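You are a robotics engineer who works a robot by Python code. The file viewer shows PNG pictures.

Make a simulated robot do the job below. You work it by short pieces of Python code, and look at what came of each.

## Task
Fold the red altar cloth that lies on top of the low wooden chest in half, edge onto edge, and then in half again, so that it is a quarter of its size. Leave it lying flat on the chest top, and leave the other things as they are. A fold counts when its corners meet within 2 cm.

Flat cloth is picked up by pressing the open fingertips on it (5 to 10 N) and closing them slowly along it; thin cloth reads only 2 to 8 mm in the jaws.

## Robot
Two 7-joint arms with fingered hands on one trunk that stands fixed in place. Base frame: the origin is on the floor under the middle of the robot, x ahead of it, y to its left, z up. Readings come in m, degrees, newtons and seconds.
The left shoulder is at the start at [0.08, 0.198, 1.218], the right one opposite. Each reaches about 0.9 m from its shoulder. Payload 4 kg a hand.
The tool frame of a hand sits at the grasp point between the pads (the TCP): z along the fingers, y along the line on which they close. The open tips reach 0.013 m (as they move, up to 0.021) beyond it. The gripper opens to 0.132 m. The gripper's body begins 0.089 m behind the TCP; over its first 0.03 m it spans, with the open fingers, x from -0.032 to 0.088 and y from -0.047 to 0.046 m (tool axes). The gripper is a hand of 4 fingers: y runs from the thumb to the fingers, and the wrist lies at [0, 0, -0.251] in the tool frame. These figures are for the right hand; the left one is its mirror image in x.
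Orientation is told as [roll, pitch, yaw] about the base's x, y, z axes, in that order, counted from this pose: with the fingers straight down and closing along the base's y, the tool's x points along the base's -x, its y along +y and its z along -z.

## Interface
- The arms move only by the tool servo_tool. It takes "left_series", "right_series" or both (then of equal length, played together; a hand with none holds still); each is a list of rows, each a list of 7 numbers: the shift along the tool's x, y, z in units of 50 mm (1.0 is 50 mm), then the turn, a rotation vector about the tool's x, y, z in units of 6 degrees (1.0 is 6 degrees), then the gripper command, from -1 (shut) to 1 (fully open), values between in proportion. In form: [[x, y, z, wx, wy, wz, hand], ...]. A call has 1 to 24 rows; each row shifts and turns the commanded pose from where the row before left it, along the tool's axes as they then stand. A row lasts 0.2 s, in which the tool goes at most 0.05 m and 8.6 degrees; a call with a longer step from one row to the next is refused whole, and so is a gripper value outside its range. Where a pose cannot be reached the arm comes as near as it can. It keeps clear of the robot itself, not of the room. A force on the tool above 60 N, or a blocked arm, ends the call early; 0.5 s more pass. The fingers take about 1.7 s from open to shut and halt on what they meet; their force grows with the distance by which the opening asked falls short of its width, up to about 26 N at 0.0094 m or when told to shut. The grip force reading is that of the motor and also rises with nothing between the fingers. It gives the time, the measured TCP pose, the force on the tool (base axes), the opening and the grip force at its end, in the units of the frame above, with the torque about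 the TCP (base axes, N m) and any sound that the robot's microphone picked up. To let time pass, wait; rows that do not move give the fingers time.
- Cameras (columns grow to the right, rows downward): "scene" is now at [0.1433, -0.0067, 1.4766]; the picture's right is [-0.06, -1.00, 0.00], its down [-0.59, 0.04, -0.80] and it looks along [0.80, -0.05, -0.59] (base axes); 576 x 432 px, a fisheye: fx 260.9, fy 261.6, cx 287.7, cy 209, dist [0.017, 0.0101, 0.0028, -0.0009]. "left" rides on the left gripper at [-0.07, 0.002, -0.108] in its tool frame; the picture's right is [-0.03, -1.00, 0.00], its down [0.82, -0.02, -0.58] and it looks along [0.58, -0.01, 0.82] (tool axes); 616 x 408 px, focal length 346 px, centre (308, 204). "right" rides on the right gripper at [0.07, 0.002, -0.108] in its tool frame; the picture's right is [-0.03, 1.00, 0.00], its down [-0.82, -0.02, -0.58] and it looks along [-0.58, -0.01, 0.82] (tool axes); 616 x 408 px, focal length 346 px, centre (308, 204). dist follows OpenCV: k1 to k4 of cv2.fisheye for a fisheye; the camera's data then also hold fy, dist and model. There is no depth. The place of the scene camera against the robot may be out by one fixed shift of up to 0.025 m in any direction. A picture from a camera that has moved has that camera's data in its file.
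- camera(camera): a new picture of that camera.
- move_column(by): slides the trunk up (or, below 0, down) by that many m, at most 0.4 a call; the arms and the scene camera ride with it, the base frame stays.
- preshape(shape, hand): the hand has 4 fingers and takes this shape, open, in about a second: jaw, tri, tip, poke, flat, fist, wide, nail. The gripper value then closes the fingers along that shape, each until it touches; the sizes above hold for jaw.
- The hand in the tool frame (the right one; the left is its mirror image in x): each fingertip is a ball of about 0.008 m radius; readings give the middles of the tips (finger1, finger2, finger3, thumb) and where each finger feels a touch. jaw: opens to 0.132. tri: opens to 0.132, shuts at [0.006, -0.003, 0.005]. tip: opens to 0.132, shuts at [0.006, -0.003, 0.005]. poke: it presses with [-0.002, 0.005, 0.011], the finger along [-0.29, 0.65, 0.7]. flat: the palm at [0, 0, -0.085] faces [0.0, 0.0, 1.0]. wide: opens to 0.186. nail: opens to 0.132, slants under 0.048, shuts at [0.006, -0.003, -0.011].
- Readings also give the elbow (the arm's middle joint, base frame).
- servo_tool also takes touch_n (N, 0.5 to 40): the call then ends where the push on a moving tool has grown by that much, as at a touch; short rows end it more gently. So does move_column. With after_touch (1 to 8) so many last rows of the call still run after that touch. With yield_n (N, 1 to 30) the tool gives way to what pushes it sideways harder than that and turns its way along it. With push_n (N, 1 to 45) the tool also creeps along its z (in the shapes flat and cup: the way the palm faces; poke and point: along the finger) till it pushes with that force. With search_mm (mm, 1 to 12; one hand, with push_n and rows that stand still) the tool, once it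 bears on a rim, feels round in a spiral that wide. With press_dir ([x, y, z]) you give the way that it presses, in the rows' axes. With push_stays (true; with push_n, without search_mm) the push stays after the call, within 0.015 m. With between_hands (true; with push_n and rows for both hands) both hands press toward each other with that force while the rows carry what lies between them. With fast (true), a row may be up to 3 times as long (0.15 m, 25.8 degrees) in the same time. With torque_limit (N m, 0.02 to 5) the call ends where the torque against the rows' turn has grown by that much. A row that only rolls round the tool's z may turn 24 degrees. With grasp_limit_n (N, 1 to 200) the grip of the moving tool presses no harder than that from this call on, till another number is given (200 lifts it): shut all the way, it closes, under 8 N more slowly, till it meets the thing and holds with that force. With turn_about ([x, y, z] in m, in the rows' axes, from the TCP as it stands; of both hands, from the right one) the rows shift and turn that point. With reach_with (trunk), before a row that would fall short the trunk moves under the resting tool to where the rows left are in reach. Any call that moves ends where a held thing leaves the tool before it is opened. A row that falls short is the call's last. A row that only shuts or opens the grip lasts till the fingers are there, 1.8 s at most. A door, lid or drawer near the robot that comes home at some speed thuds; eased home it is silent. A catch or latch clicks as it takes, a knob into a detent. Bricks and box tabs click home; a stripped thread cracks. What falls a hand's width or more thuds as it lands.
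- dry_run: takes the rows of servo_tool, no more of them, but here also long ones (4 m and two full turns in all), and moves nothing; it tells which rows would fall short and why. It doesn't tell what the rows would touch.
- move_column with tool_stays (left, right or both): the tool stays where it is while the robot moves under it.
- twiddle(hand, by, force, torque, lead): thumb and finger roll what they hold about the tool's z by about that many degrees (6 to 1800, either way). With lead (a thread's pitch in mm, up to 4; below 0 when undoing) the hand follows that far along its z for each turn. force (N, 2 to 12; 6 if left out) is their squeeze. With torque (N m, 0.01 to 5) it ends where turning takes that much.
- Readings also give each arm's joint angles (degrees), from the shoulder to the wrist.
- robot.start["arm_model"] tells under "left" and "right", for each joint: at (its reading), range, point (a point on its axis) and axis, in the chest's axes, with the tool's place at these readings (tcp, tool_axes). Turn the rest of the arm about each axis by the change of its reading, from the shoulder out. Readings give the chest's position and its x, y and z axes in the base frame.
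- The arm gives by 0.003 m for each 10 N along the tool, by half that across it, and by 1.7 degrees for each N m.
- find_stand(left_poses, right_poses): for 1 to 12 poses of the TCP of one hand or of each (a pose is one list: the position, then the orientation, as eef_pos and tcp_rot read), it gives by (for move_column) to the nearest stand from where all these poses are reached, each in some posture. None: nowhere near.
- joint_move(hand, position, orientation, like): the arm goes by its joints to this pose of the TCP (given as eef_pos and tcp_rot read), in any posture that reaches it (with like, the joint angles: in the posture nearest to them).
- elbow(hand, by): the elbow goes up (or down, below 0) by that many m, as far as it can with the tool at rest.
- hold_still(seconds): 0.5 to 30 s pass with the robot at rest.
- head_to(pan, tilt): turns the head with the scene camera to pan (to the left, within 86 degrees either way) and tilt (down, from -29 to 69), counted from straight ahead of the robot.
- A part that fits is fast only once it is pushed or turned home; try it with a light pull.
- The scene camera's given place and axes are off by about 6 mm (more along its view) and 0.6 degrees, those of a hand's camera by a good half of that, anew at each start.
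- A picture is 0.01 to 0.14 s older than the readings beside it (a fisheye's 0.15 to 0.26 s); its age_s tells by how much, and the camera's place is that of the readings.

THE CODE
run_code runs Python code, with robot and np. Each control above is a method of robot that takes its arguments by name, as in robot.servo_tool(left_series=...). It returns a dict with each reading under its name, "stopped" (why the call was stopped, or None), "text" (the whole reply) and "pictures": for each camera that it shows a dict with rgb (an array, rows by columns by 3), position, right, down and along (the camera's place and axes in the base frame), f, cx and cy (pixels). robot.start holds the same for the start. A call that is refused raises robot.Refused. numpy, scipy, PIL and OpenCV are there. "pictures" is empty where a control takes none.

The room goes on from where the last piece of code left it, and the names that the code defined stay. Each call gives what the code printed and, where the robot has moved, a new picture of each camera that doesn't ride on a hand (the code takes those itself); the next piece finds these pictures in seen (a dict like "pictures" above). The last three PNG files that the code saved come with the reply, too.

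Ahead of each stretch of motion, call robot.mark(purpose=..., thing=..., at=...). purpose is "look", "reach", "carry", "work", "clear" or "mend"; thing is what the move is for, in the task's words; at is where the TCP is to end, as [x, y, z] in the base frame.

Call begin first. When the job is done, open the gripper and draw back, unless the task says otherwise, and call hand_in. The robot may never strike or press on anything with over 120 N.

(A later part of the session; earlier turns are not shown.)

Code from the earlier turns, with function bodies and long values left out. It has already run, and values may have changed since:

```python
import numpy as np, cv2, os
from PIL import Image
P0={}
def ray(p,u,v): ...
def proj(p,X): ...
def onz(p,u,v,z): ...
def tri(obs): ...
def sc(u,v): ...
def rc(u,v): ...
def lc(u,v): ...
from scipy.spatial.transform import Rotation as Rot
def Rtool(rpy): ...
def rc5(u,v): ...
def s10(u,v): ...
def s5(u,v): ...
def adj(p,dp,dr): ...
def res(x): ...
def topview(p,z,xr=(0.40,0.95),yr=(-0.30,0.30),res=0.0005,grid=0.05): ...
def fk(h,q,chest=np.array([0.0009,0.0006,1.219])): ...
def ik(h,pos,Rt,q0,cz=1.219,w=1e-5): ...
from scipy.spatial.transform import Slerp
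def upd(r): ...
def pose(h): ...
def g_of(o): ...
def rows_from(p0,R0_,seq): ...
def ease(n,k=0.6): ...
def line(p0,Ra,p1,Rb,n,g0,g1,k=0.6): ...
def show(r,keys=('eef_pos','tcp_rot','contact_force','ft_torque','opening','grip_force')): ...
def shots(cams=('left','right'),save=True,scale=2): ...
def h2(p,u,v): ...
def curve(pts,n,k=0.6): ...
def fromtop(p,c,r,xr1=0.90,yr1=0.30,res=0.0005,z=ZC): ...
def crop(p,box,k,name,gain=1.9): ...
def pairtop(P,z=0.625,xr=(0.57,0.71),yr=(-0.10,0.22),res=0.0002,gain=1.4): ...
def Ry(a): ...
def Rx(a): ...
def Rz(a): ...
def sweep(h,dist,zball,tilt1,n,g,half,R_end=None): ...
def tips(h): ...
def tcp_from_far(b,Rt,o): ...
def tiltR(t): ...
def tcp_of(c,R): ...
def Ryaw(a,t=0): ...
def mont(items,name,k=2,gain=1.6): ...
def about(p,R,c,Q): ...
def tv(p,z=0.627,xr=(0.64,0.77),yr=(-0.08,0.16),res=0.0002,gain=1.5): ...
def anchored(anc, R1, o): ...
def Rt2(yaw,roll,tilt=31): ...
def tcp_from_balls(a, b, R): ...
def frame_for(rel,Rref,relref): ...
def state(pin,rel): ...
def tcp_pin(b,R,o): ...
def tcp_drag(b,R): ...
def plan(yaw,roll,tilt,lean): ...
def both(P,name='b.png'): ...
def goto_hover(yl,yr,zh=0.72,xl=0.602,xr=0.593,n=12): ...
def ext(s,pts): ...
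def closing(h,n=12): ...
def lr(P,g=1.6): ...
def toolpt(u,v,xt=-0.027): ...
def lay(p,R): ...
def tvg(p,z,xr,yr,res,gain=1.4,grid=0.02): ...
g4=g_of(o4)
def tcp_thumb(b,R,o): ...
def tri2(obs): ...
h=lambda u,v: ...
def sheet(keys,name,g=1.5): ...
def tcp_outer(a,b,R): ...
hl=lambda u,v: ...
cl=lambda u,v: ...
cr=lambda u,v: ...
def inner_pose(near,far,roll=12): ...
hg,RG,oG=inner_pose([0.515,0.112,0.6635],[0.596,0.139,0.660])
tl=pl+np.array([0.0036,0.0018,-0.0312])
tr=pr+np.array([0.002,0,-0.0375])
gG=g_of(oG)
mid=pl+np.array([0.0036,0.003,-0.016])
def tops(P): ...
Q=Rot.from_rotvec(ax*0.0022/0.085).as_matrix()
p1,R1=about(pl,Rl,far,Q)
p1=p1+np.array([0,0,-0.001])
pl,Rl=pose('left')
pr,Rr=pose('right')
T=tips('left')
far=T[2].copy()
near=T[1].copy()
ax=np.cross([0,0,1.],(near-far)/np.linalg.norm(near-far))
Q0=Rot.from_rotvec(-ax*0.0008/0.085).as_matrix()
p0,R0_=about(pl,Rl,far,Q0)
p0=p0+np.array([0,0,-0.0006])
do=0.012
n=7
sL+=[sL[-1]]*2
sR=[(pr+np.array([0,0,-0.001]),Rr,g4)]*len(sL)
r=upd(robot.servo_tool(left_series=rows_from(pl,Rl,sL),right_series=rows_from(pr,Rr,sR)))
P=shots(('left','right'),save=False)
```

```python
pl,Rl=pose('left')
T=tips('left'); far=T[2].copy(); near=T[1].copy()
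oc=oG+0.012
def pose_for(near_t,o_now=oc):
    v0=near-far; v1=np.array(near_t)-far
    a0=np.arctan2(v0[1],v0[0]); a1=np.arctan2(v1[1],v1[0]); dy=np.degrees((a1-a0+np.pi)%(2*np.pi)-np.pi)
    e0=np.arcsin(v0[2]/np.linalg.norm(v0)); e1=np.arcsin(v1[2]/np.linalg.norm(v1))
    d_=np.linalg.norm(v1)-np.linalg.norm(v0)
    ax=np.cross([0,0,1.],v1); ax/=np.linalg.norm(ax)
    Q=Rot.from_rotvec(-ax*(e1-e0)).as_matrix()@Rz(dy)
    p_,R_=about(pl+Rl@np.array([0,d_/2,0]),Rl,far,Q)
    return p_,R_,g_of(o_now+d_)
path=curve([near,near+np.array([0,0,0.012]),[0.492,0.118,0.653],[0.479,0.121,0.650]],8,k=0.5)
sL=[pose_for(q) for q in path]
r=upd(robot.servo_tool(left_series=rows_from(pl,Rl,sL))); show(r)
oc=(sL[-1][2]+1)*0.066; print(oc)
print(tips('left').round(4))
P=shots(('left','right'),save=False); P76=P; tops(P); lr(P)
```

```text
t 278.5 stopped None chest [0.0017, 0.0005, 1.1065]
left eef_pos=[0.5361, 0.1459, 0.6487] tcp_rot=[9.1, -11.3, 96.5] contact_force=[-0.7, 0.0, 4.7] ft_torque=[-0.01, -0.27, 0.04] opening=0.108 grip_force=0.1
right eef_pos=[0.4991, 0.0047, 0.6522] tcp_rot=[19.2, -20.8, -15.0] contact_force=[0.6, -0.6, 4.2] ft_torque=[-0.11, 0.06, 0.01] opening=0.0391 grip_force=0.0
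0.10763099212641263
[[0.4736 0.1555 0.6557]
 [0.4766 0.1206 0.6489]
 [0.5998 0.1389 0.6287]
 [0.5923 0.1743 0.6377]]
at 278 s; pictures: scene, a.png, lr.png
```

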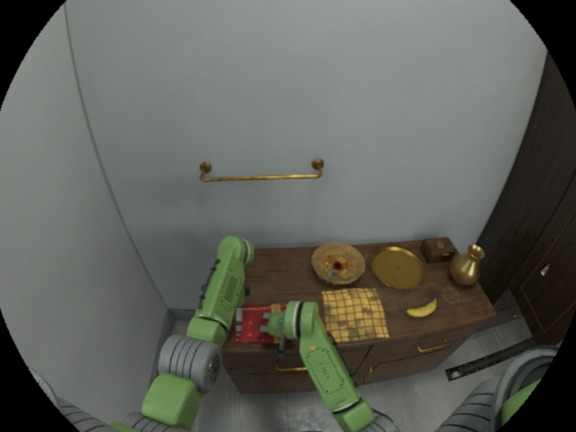

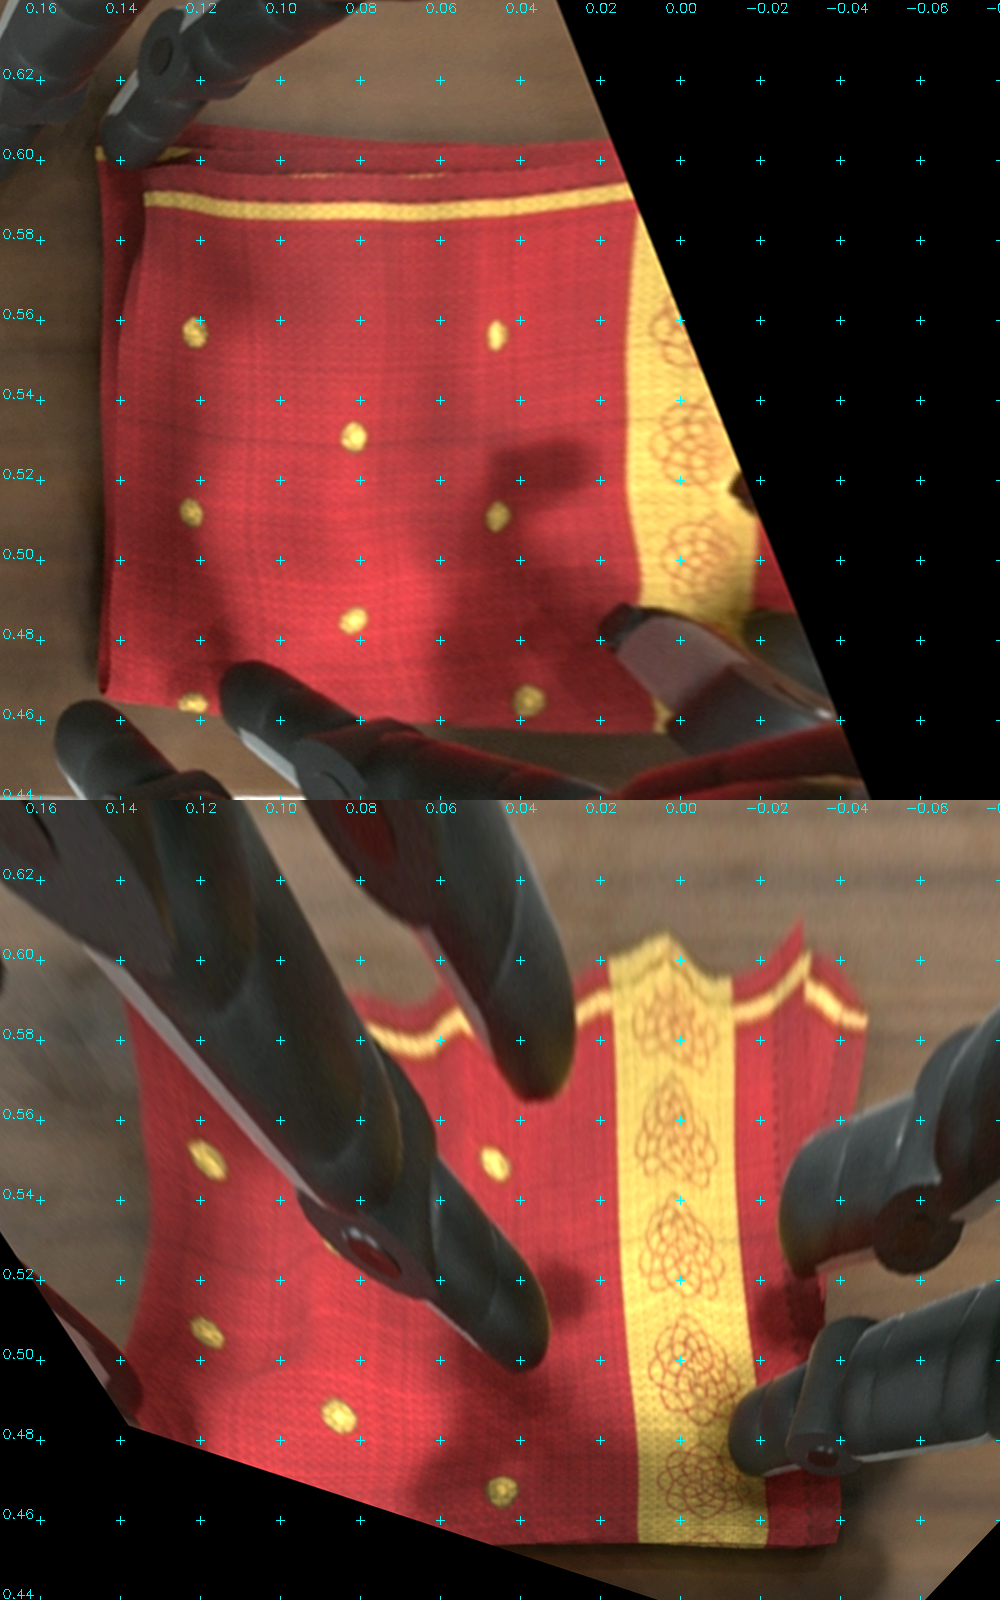

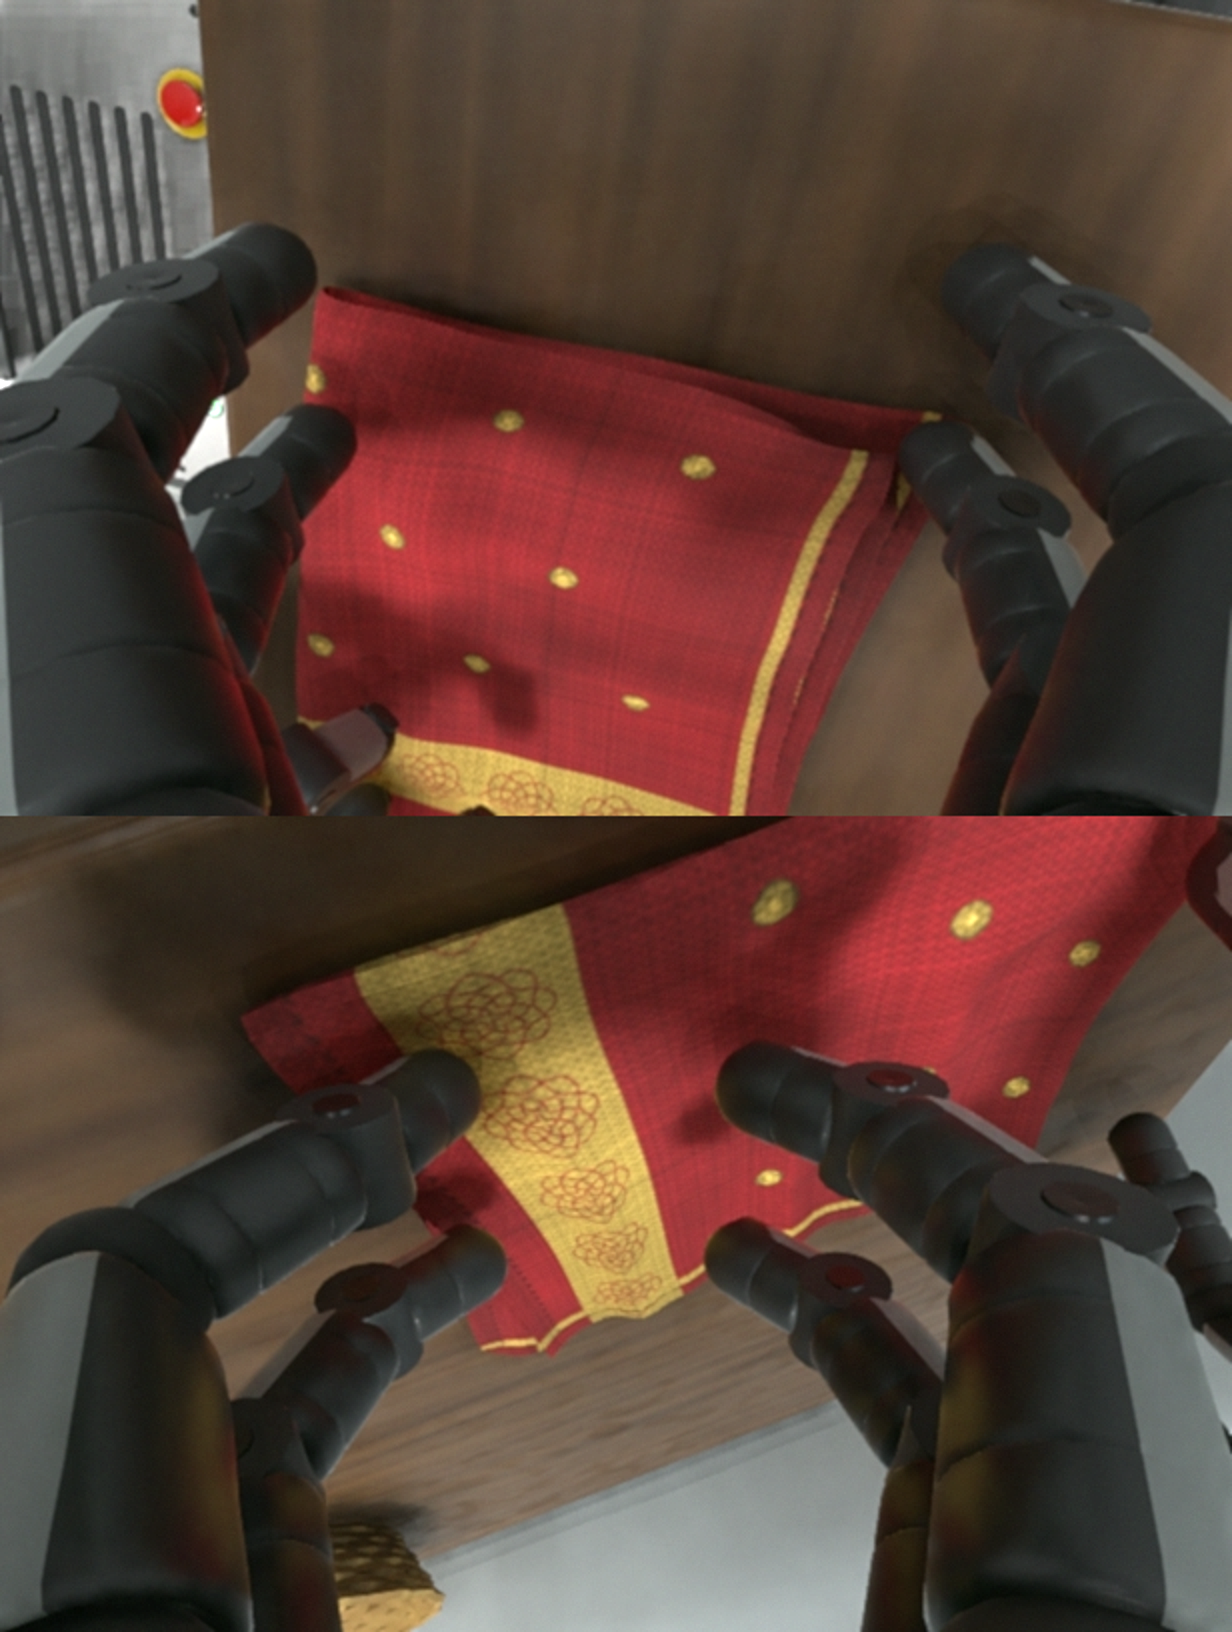

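```python
pl,Rl=pose('left'); pr,Rr=pose('right')
RS=Rt2(0,0,15); o8=0.082; g8=g_of(o8); gc=g_of(oc)
hs=tcp_thumb([0.586,-0.022,0.668],RS,o8)
hv=np.array([0.655,0.150,0.700]); RV2=Rtool([0,0,62])
n=12
plu=pl+np.array([0.002,0.002,0.022]); pru=pr+np.array([0,0,0.022])
cl_=curve([plu,plu+np.array([0.02,0.004,0.02]),hv],n); e=ease(n,0.6); sl=Slerp([0,1],Rot.from_matrix([Rl,RV2]))
sL=line(pl,Rl,plu,Rl,3,gc,gc,k=0.3)+[(cl_[i],sl(min(e[i],1)).as_matrix(),gc) for i in range(n)]
m=10; cr_=curve([pru,pru+np.array([0.03,0.004,0.018]),hs],m); e2=ease(m,0.6); sr=Slerp([0,1],Rot.from_matrix([Rr,RS]))
sR=[(pr,Rr,g4)]*2+line(pr,Rr,pru,Rr,3,g4,g4,k=0.3)+[(cr_[i],sr(min(e2[i],1)).as_matrix(),g4+(g8-g4)*e2[i]) for i in range(m)]
rl=rows_from(pl,Rl,sL); rr=rows_from(pr,Rr,sR)
d=robot.dry_run(left_series=rl,right_series=rr); print(d['text']); print(hs)
# gap between the right hand's left fingers and the left hand's inner fingers
fp=lambda o:np.array([[sx*0.027,sy*(o/2+0.008+dy),z] for sx in(1,-1) for sy in(1,-1) for dy,z in((0,0.005),(0.012,-0.02),(0.015,-0.05))]+[[sx*0.045,sy*0.047,z] for sx in(1,-1) for sy in(1,-1) for z in(-0.09,-0.16,-0.25)])
for a,b in zip(sL,sR):
    A_=a[0]+fp((a[2]+1)*0.066)@a[1].T; B_=b[0]+fp((b[2]+1)*0.066)@b[1].T
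    print(round(np.linalg.norm(A_[:,None]-B_[None],axis=2).min(),3),end=' ')
```

```text
every row is in reach
left fingertips at the last pose, as now bent (base frame): [[0.611, 0.195, 0.691], [0.594, 0.163, 0.691], [0.705, 0.105, 0.689], [0.72, 0.138, 0.689]]
right fingertips at the last pose, as now bent (base frame): [[0.587, 0.054, 0.665], [0.622, 0.054, 0.674], [0.622, -0.001, 0.674], [0.587, -0.001, 0.665]]
[0.6021 0.027  0.6775]
0.058 0.062 0.063 0.064 0.068 0.07 0.069 0.067 0.066 0.066 0.066 0.066 0.064 0.059 0.057
at 278 s; pictures: scene
```

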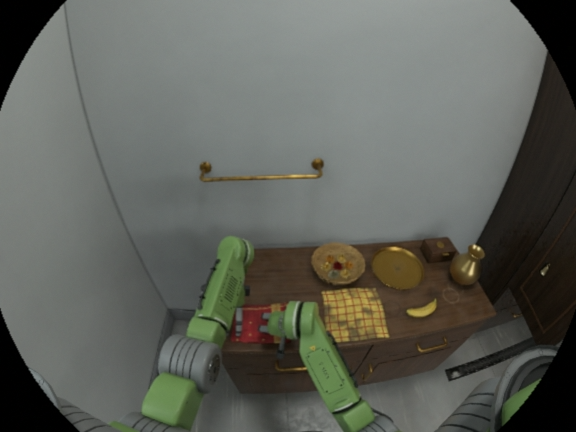

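```python
RS1=Rt2(-8,18,13); o5=0.045; g5=g_of(o5)
hs=tcp_thumb([0.596,-0.052,0.667],RS1,o5); print(hs)
hv=np.array([0.655,0.140,0.690])
cl_=curve([plu,plu+np.array([0.02,0.003,0.016]),hv],n)
sL=line(pl,Rl,plu,Rl,3,gc,gc,k=0.3)+[(cl_[i],sl(min(e[i],1)).as_matrix(),gc) for i in range(n)]
cr_=curve([pru,pru+np.array([0.03,-0.008,0.014]),hs],m); sr=Slerp([0,1],Rot.from_matrix([Rr,RS1]))
sR=[(pr,Rr,g4)]*2+line(pr,Rr,pru,Rr,3,g4,g4,k=0.3)+[(cr_[i],sr(min(e2[i],1)).as_matrix(),g4+(g5-g4)*e2[i]) for i in range(m)]
rl=rows_from(pl,Rl,sL); rr=rows_from(pr,Rr,sR)
d=robot.dry_run(left_series=rl,right_series=rr); print(d['text'][:30])
if d['text'].startswith('every'):
    robot.mark(purpose='clear',thing='red altar cloth',at=list(hv))
    r=upd(robot.servo_tool(left_series=rl,right_series=rr)); show(r); print(tips('right').round(4))
    def avgshot(c,n=4):
        ps=[robot.camera(camera=c)['pictures'][c] for _ in range(n)]
        o=dict(ps[-1]); o['rgb']=np.mean([p['rgb'].astype(float) for p in ps],0).round().astype(np.uint8); return o
    P={c:avgshot(c) for c in('left','right')}; P77=P; lr(P)
    def zoom(p,X,half,k,name,gain=2.1):
        u,v=proj(p,np.array(X))[0]; box=(int(u-half),int(v-half),int(u-half)+2*half,int(v-half)+2*half); crop(p,box,k,name,gain); return lambda a,b:(box[0]+(a+0.5)/k-0.5,box[1]+(b+0.5)/k-0.5)
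    zl=zoom(P['left'],[0.60,-0.02,0.63],45,14,'b.png'); zr=zoom(P['right'],[0.595,-0.02,0.63],80,8,'c.png')
```

```text
[ 0.6159 -0.0283  0.6849]
every row is in reach
left fin
t 282.0 stopped None chest [0.0043, -0.0001, 1.1062]
left eef_pos=[0.656, 0.14, 0.6869] tcp_rot=[0.8, 0.1, 61.9] contact_force=[0.5, 0.7, 0.4] ft_torque=[0.01, 0.03, 0.01] opening=0.1084 grip_force=0.1
right eef_pos=[0.6171, -0.0279, 0.683] tcp_rot=[18.2, -12.4, -12.4] contact_force=[0.2, -0.3, 0.0] ft_torque=[-0.01, -0.03, 0.03] opening=0.0448 grip_force=0.0
[[ 0.6053  0.006   0.6831]
 [ 0.6389 -0.0023  0.6914]
 [ 0.632  -0.0591  0.6734]
 [ 0.5956 -0.0516  0.6654]]
at 282 s; pictures: scene, lr.png, b.png, c.png
```

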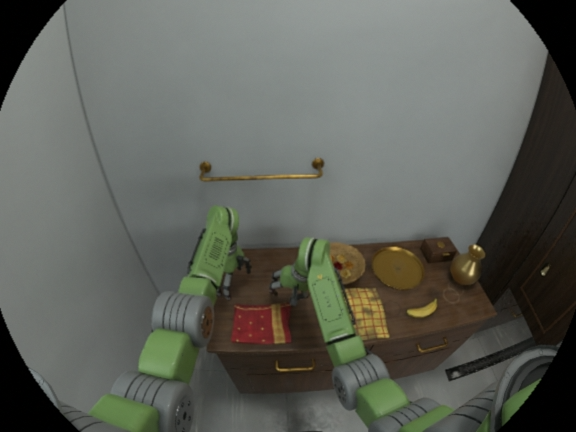

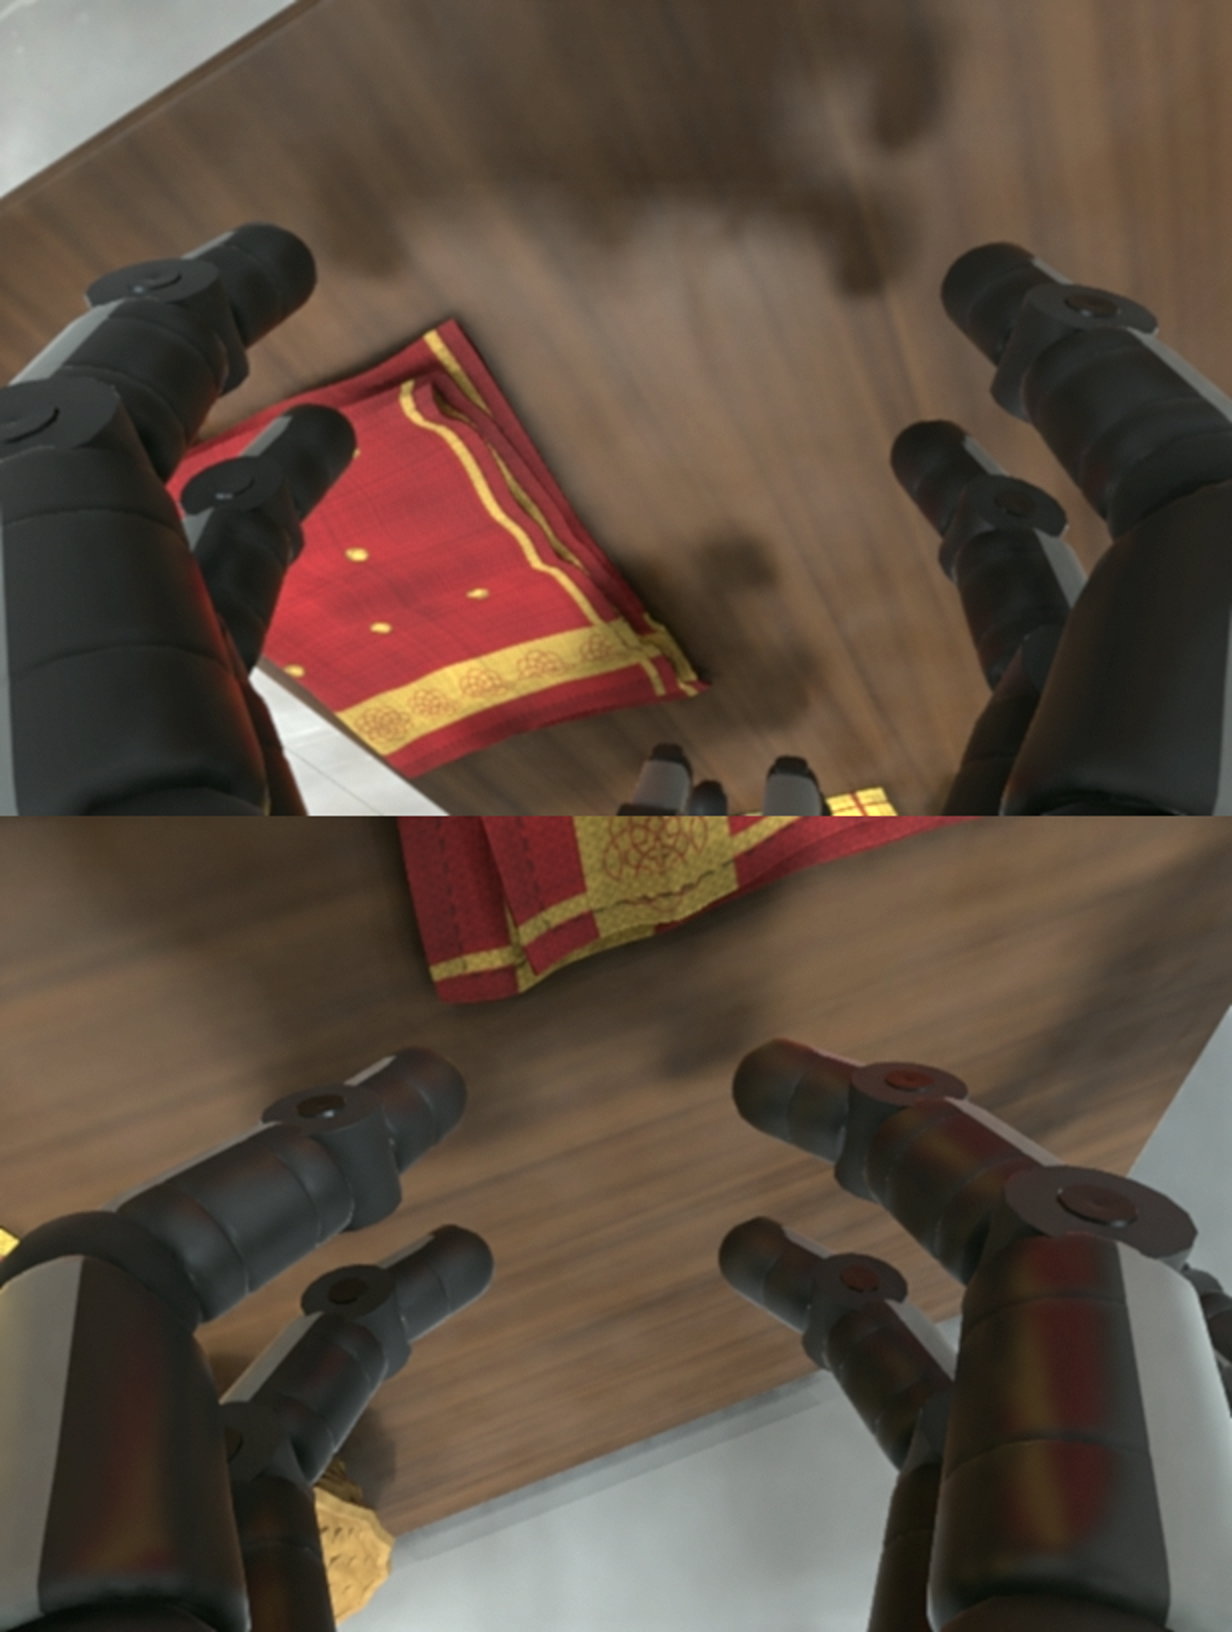

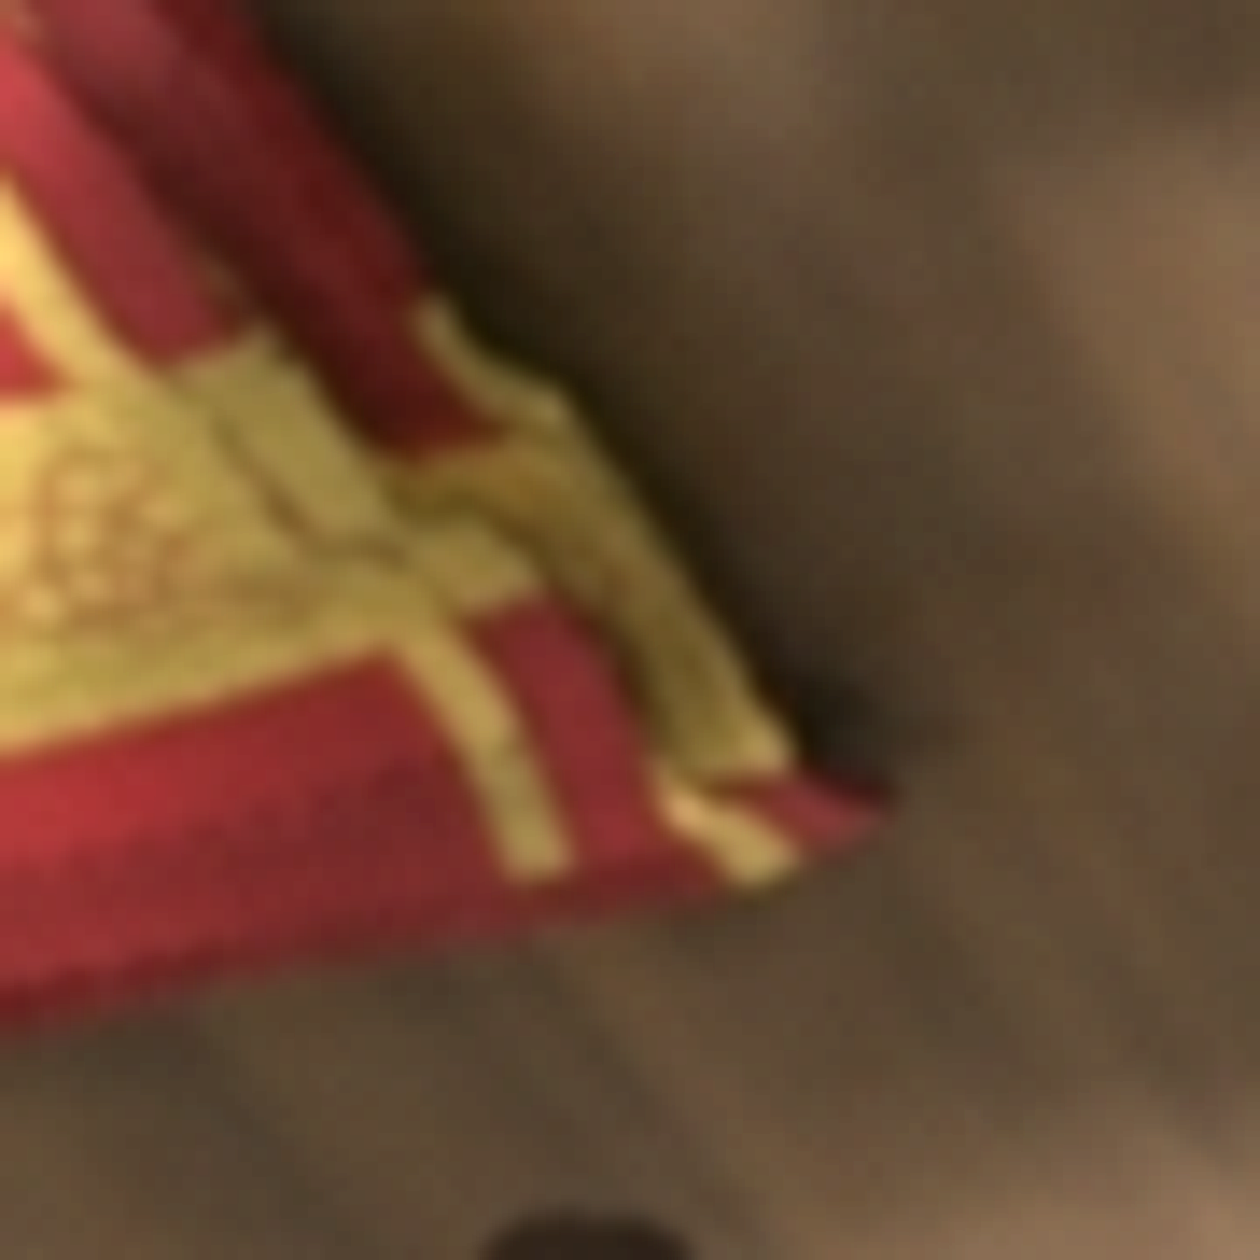

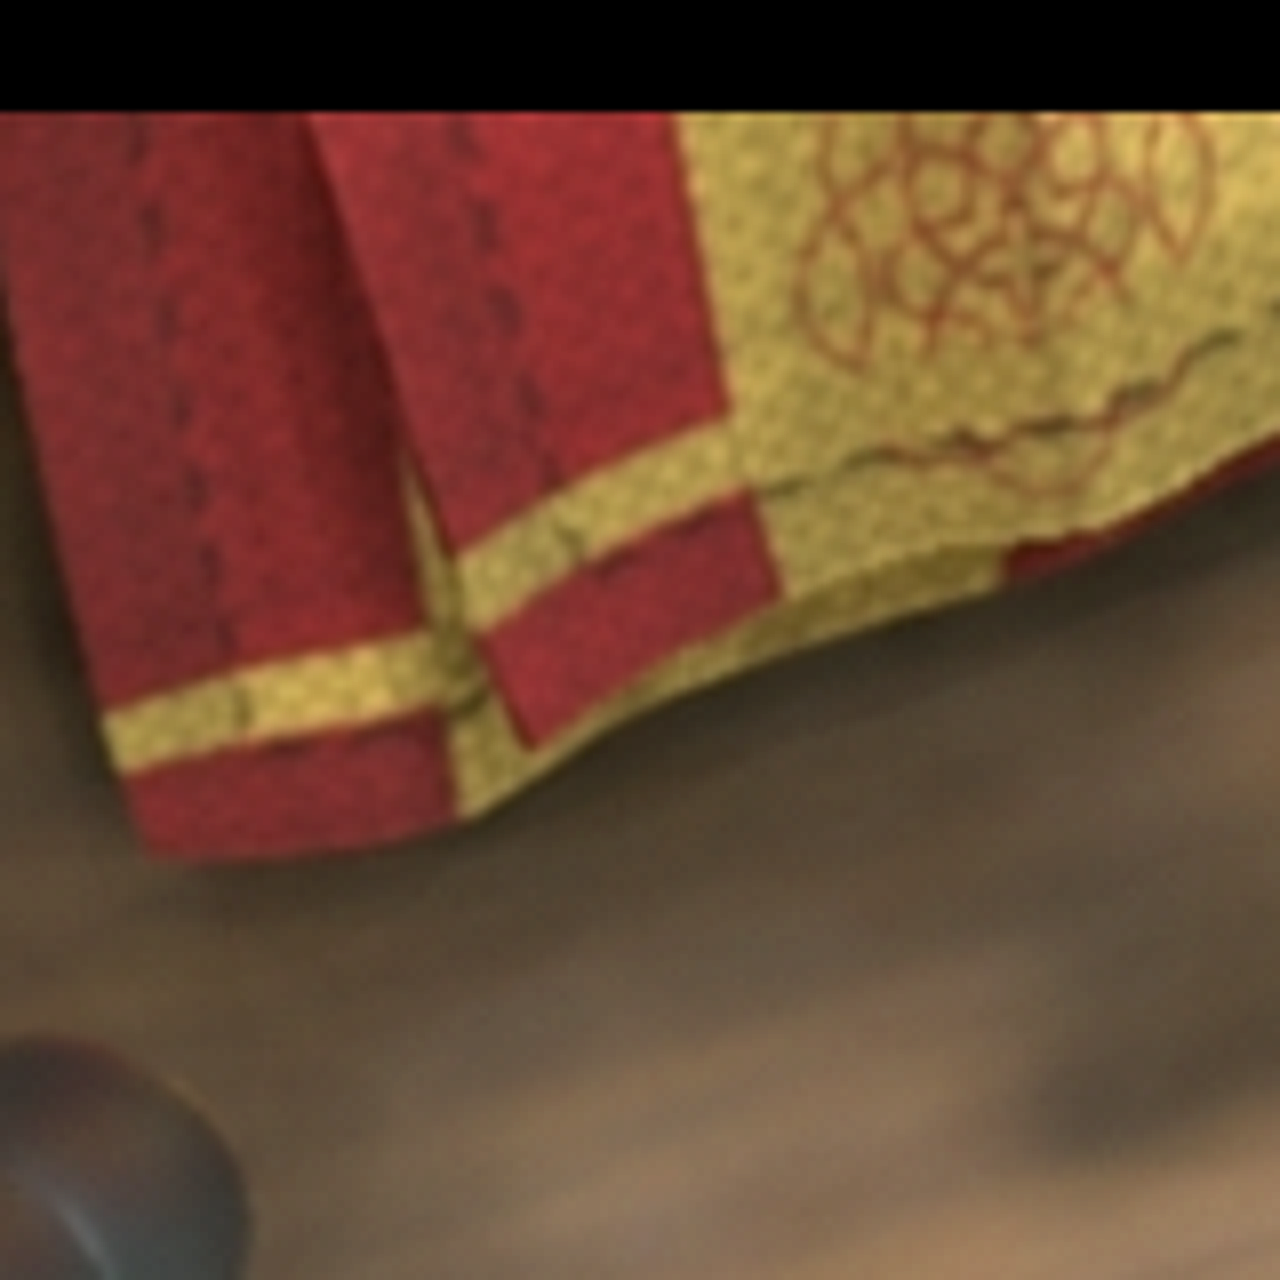

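```python
for nm,a,b in [('B corner',zr(148,858),zl(900,803)),('B band outer',zr(462,822),zl(800,770)),('B band inner',zr(1003,582),zl(520,432)),('A corner',zr(530,750),zl(690,850)),('A band outer',zr(785,597),zl(548,592)),('A ridge',zr(1100,530),zl(400,520))]:
    print(nm,tri2([(P['right'],*a),(P['left'],*b)]))
for z in (0.621,0.623,0.626): print(z,'C band inner',onz(P['left'],*zl(435,292),z).round(4),'C kink',onz(P['left'],*zl(560,385),z).round(4))
print("K'",onz(P['left'],*hl(455,320),0.622).round(4),'K',onz(P['left'],*hl(437,372),0.634).round(4))
Image.fromarray(tvg(P['left'],0.626,(0.44,0.64),(-0.08,0.17),0.0002,gain=1.6)).save('a.png')
crop(P['left'],(180,150,330,320),8,'b.png',gain=1.9)
```

```text
B corner (array([ 0.6032, -0.0497,  0.6227]), [0.0011, 0.0011])
B band outer (array([ 0.6029, -0.033 ,  0.6302]), [0.0013, 0.0013])
B band inner (array([ 0.6003, -0.0005,  0.6285]), [0.0012, 0.0012])
A corner (array([ 0.5971, -0.029 ,  0.6359]), [0.0015, 0.0015])
A band outer (array([ 0.5965, -0.0128,  0.6295]), [0.001, 0.001])
A ridge (array([0.5952, 0.0032, 0.6351]), [0.0008, 0.0008])
0.621 C band inner [0.598  0.0025 0.621 ] C kink [ 0.6009 -0.0079  0.621 ]
0.623 C band inner [0.5991 0.0048 0.623 ] C kink [ 0.6019 -0.0055  0.623 ]
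0.626 C band inner [0.6007 0.0082 0.626 ] C kink [ 0.6034 -0.0019  0.626 ]
K' [0.6044 0.1417 0.622 ] K [0.5966 0.1347 0.634 ]
at 282 s; pictures: a.png, b.png
```

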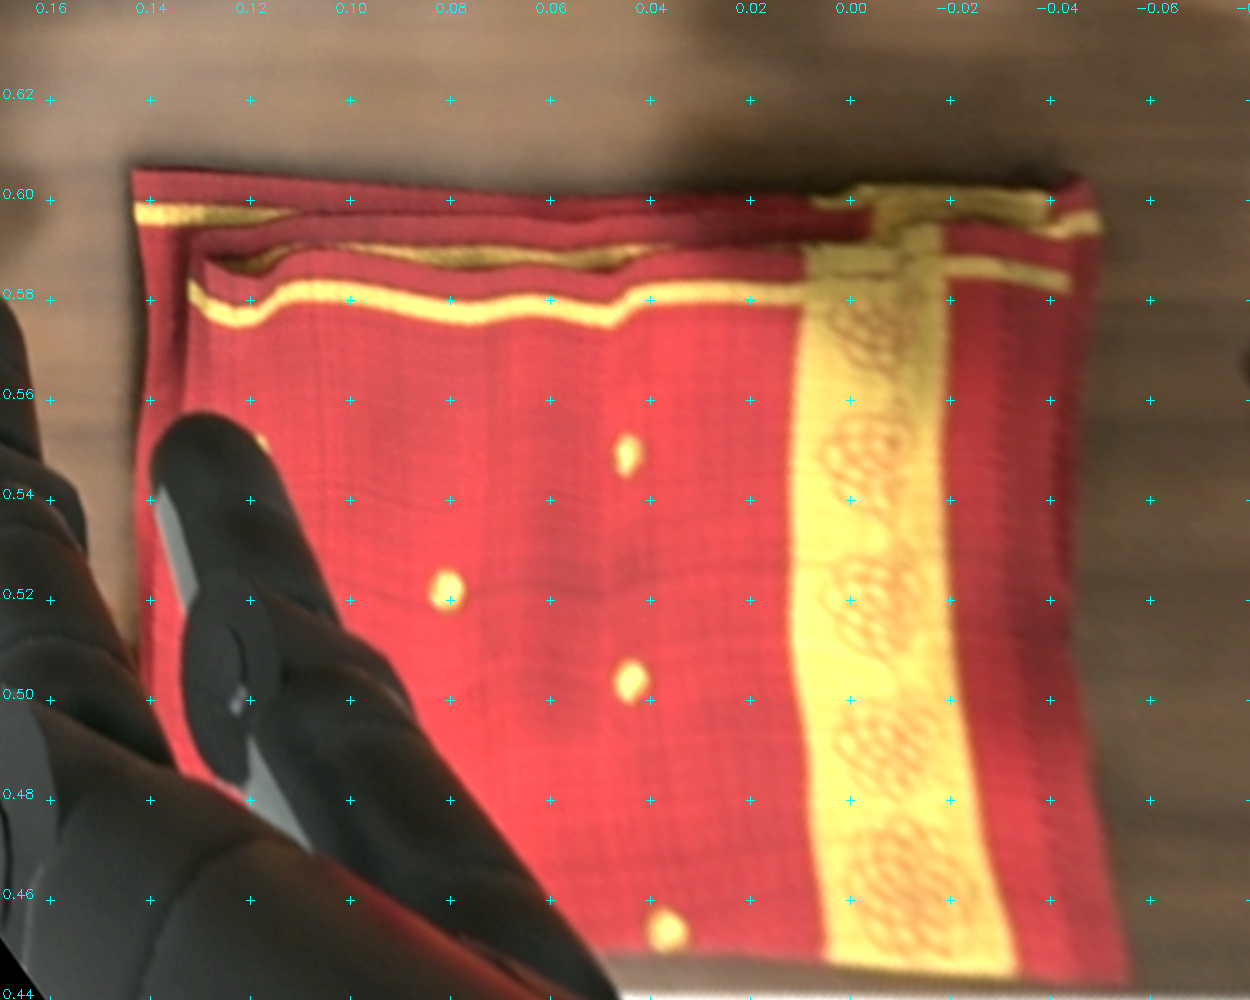

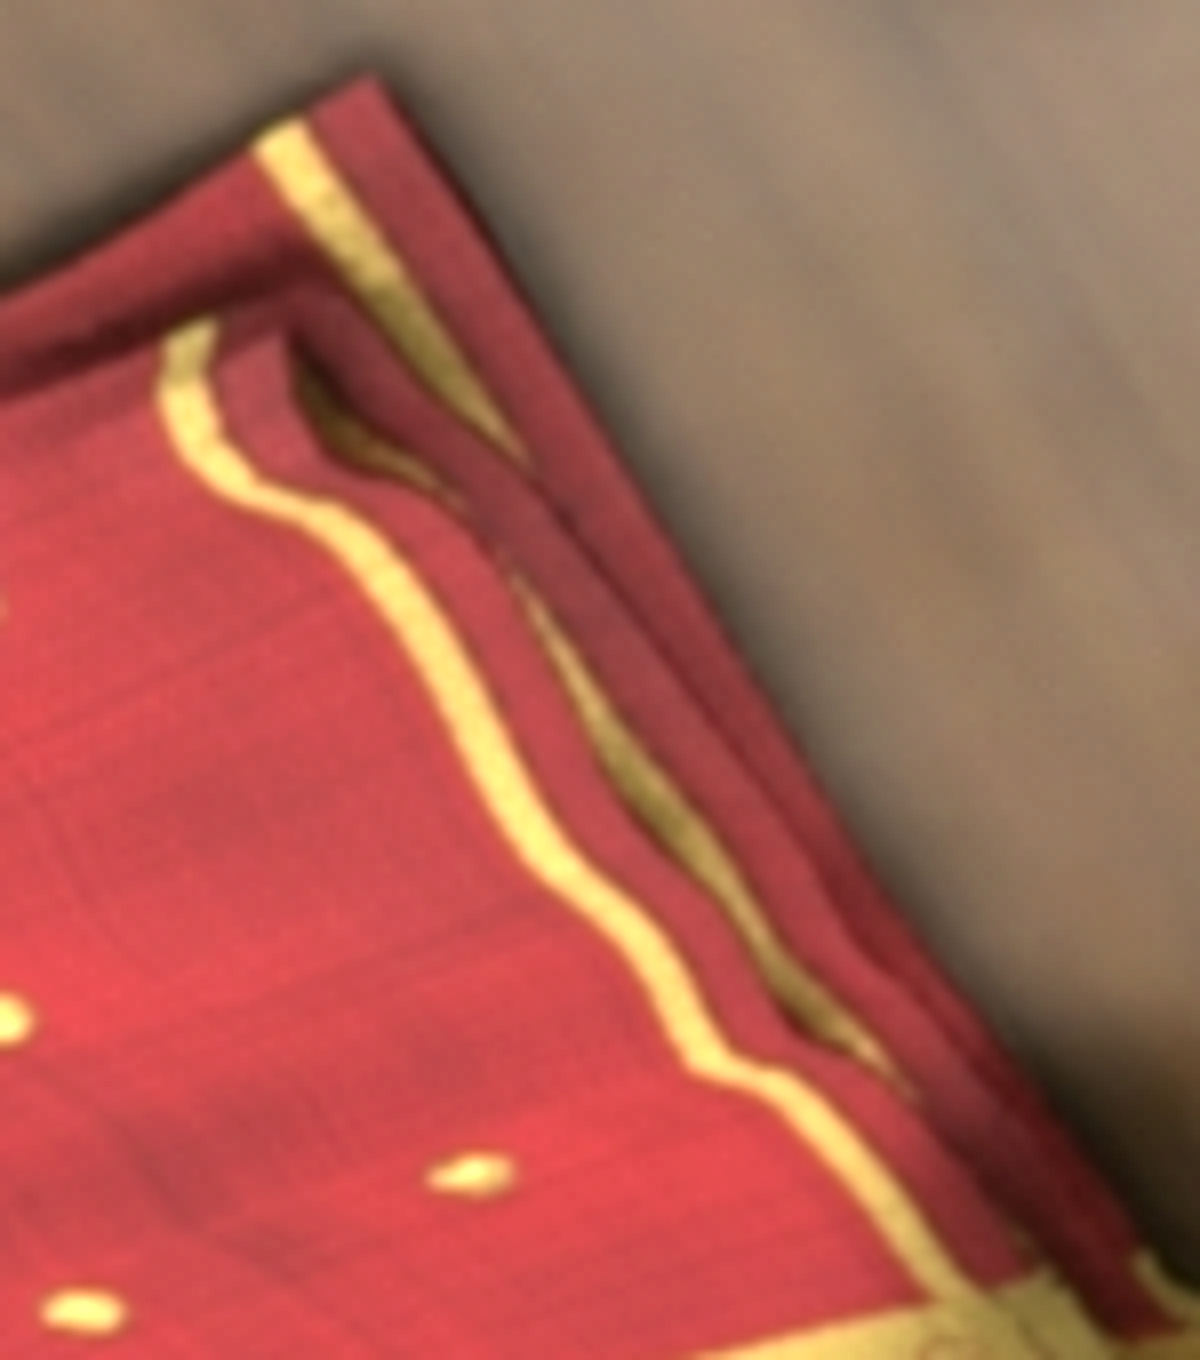

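```python
pl,Rl=pose('left'); pr,Rr=pose('right')
A=np.array([0.579,0.130,0.657]); B=np.array([0.586,0.027,0.658])
oS=np.linalg.norm(A-B)-0.016; gS=g_of(oS)
RSp=Rt2(3.9,-0.6,13); tS=tcp_from_balls(A,B,RSp); print(tS,oS)
n=11
sL=line(pl,Rl,tS,RSp,n,gc,gS)
prA=pr+np.array([0.004,-0.052,0.004])
sR=line(pr,Rr,prA,Rr,6,g5,g5); sR+=[sR[-1]]*(n-6)
for a,b in zip(sL,sR):
    A_=a[0]+fp((a[2]+1)*0.066)@a[1].T; B_=b[0]+fp((b[2]+1)*0.066)@b[1].T
    print(round(np.linalg.norm(A_[:,None]-B_[None],axis=2).min(),3),end=' ')
W=prA+np.vstack([fp(o5),[[0.088,0.047,-0.089],[0.088,-0.047,-0.089]]])@Rr.T
print(); print(W[W[:,1]<-0.12].round(3))
rl=rows_from(pl,Rl,sL); rr=rows_from(pr,Rr,sR); print(np.max(np.linalg.norm(np.array(rl)[:,3:6],axis=1))*6)
print(robot.dry_run(left_series=rl,right_series=rr)['text'])
Image.fromarray(tvg(P0['scene'],0.66,(0.42,0.90),(-0.42,0.0),0.0005,gain=1.1,grid=0.04)).save('a.png')
```

```text
[0.5989 0.0797 0.6664] 0.08724243313676795
0.093 0.092 0.089 0.085 0.082 0.077 0.065 0.058 0.055 0.057 0.059 
[[ 0.576 -0.13   0.714]
 [ 0.636 -0.131  0.698]
 [ 0.627 -0.141  0.725]
 [ 0.548 -0.138  0.747]
 [ 0.529 -0.157  0.811]
 [ 0.505 -0.18   0.895]
 [ 0.634 -0.157  0.766]
 [ 0.615 -0.175  0.831]
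 [ 0.591 -0.199  0.914]
 [ 0.507 -0.129  0.736]]
7.00323413448238
every row is in reach
left fingertips at the last pose, as now bent (base frame): [[0.614, 0.142, 0.663], [0.579, 0.14, 0.655], [0.587, 0.017, 0.657], [0.624, 0.02, 0.665]]
right fingertips at the last pose, as now bent (base frame): [[0.609, -0.047, 0.686], [0.644, -0.054, 0.694], [0.636, -0.111, 0.676], [0.6, -0.103, 0.668]]
at 282 s; pictures: scene, a.png
```

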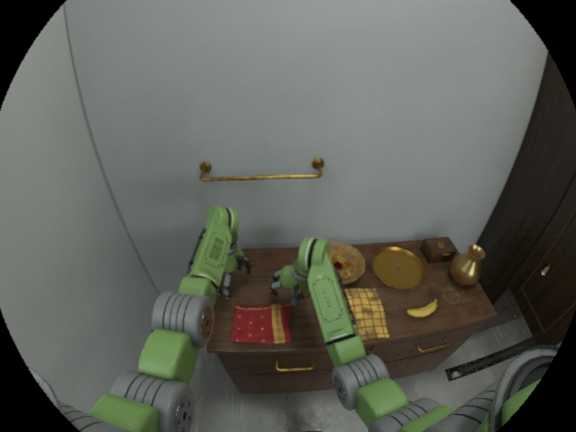

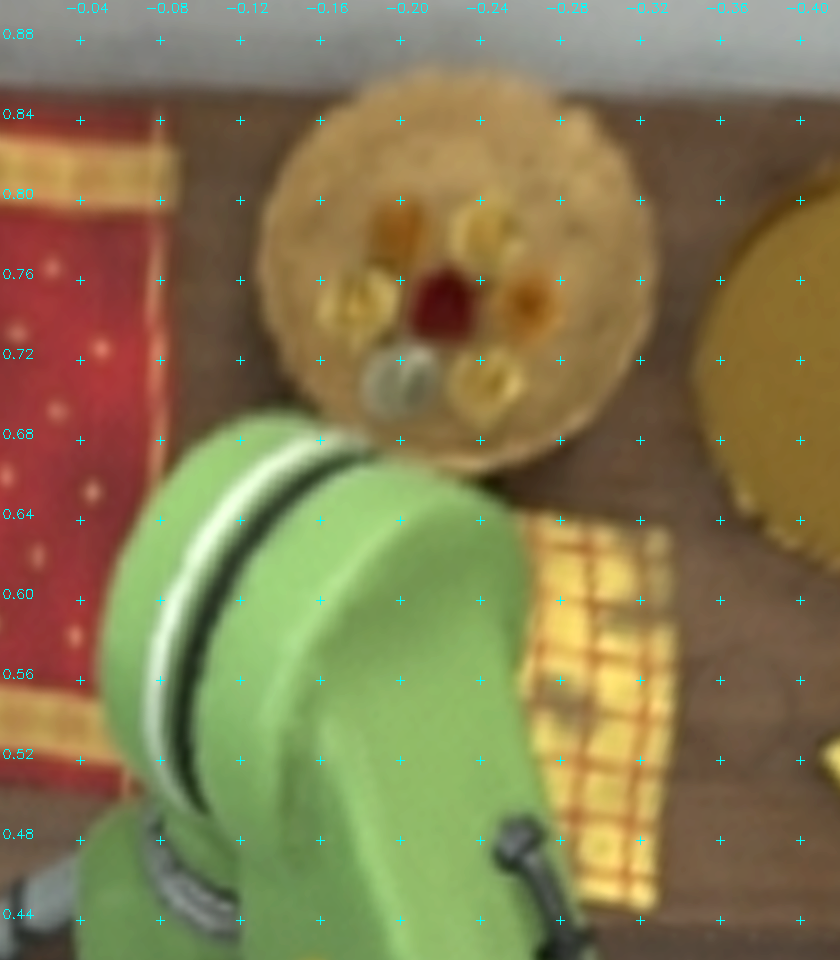

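```python
robot.mark(purpose='mend',thing='red altar cloth',at=list(tS+np.array([0,-0.003,-0.027])))
r=upd(robot.servo_tool(left_series=rl,right_series=rr)); show(r); print(tips('left').round(4))
P={c:avgshot(c,2) for c in('left','right')}; P78=P; lr(P)
def tops2(P):
    a=tvg(P['left'],0.630,(0.52,0.63),(-0.07,0.16),0.00017,gain=1.6); b=tvg(P['right'],0.630,(0.52,0.63),(-0.07,0.16),0.00017,gain=1.6)
    Image.fromarray(np.vstack([a,b])).save('a.png')
tops2(P)
```

```text
t 284.7 stopped None chest [0.0025, 0.0, 1.1054]
left eef_pos=[0.5999, 0.0791, 0.666] tcp_rot=[-0.3, -13.0, 4.1] contact_force=[-0.6, 0.5, -0.2] ft_torque=[0.0, -0.02, 0.0] opening=0.086 grip_force=0.1
right eef_pos=[0.622, -0.0801, 0.6832] tcp_rot=[18.3, -12.5, -12.3] contact_force=[0.5, -0.6, 0.6] ft_torque=[-0.02, 0.0, 0.01] opening=0.045 grip_force=0.1
[[0.6153 0.1311 0.664 ]
 [0.5807 0.1288 0.6553]
 [0.5867 0.027  0.6563]
 [0.6228 0.0288 0.665 ]]
at 285 s; pictures: scene, lr.png, a.png
```

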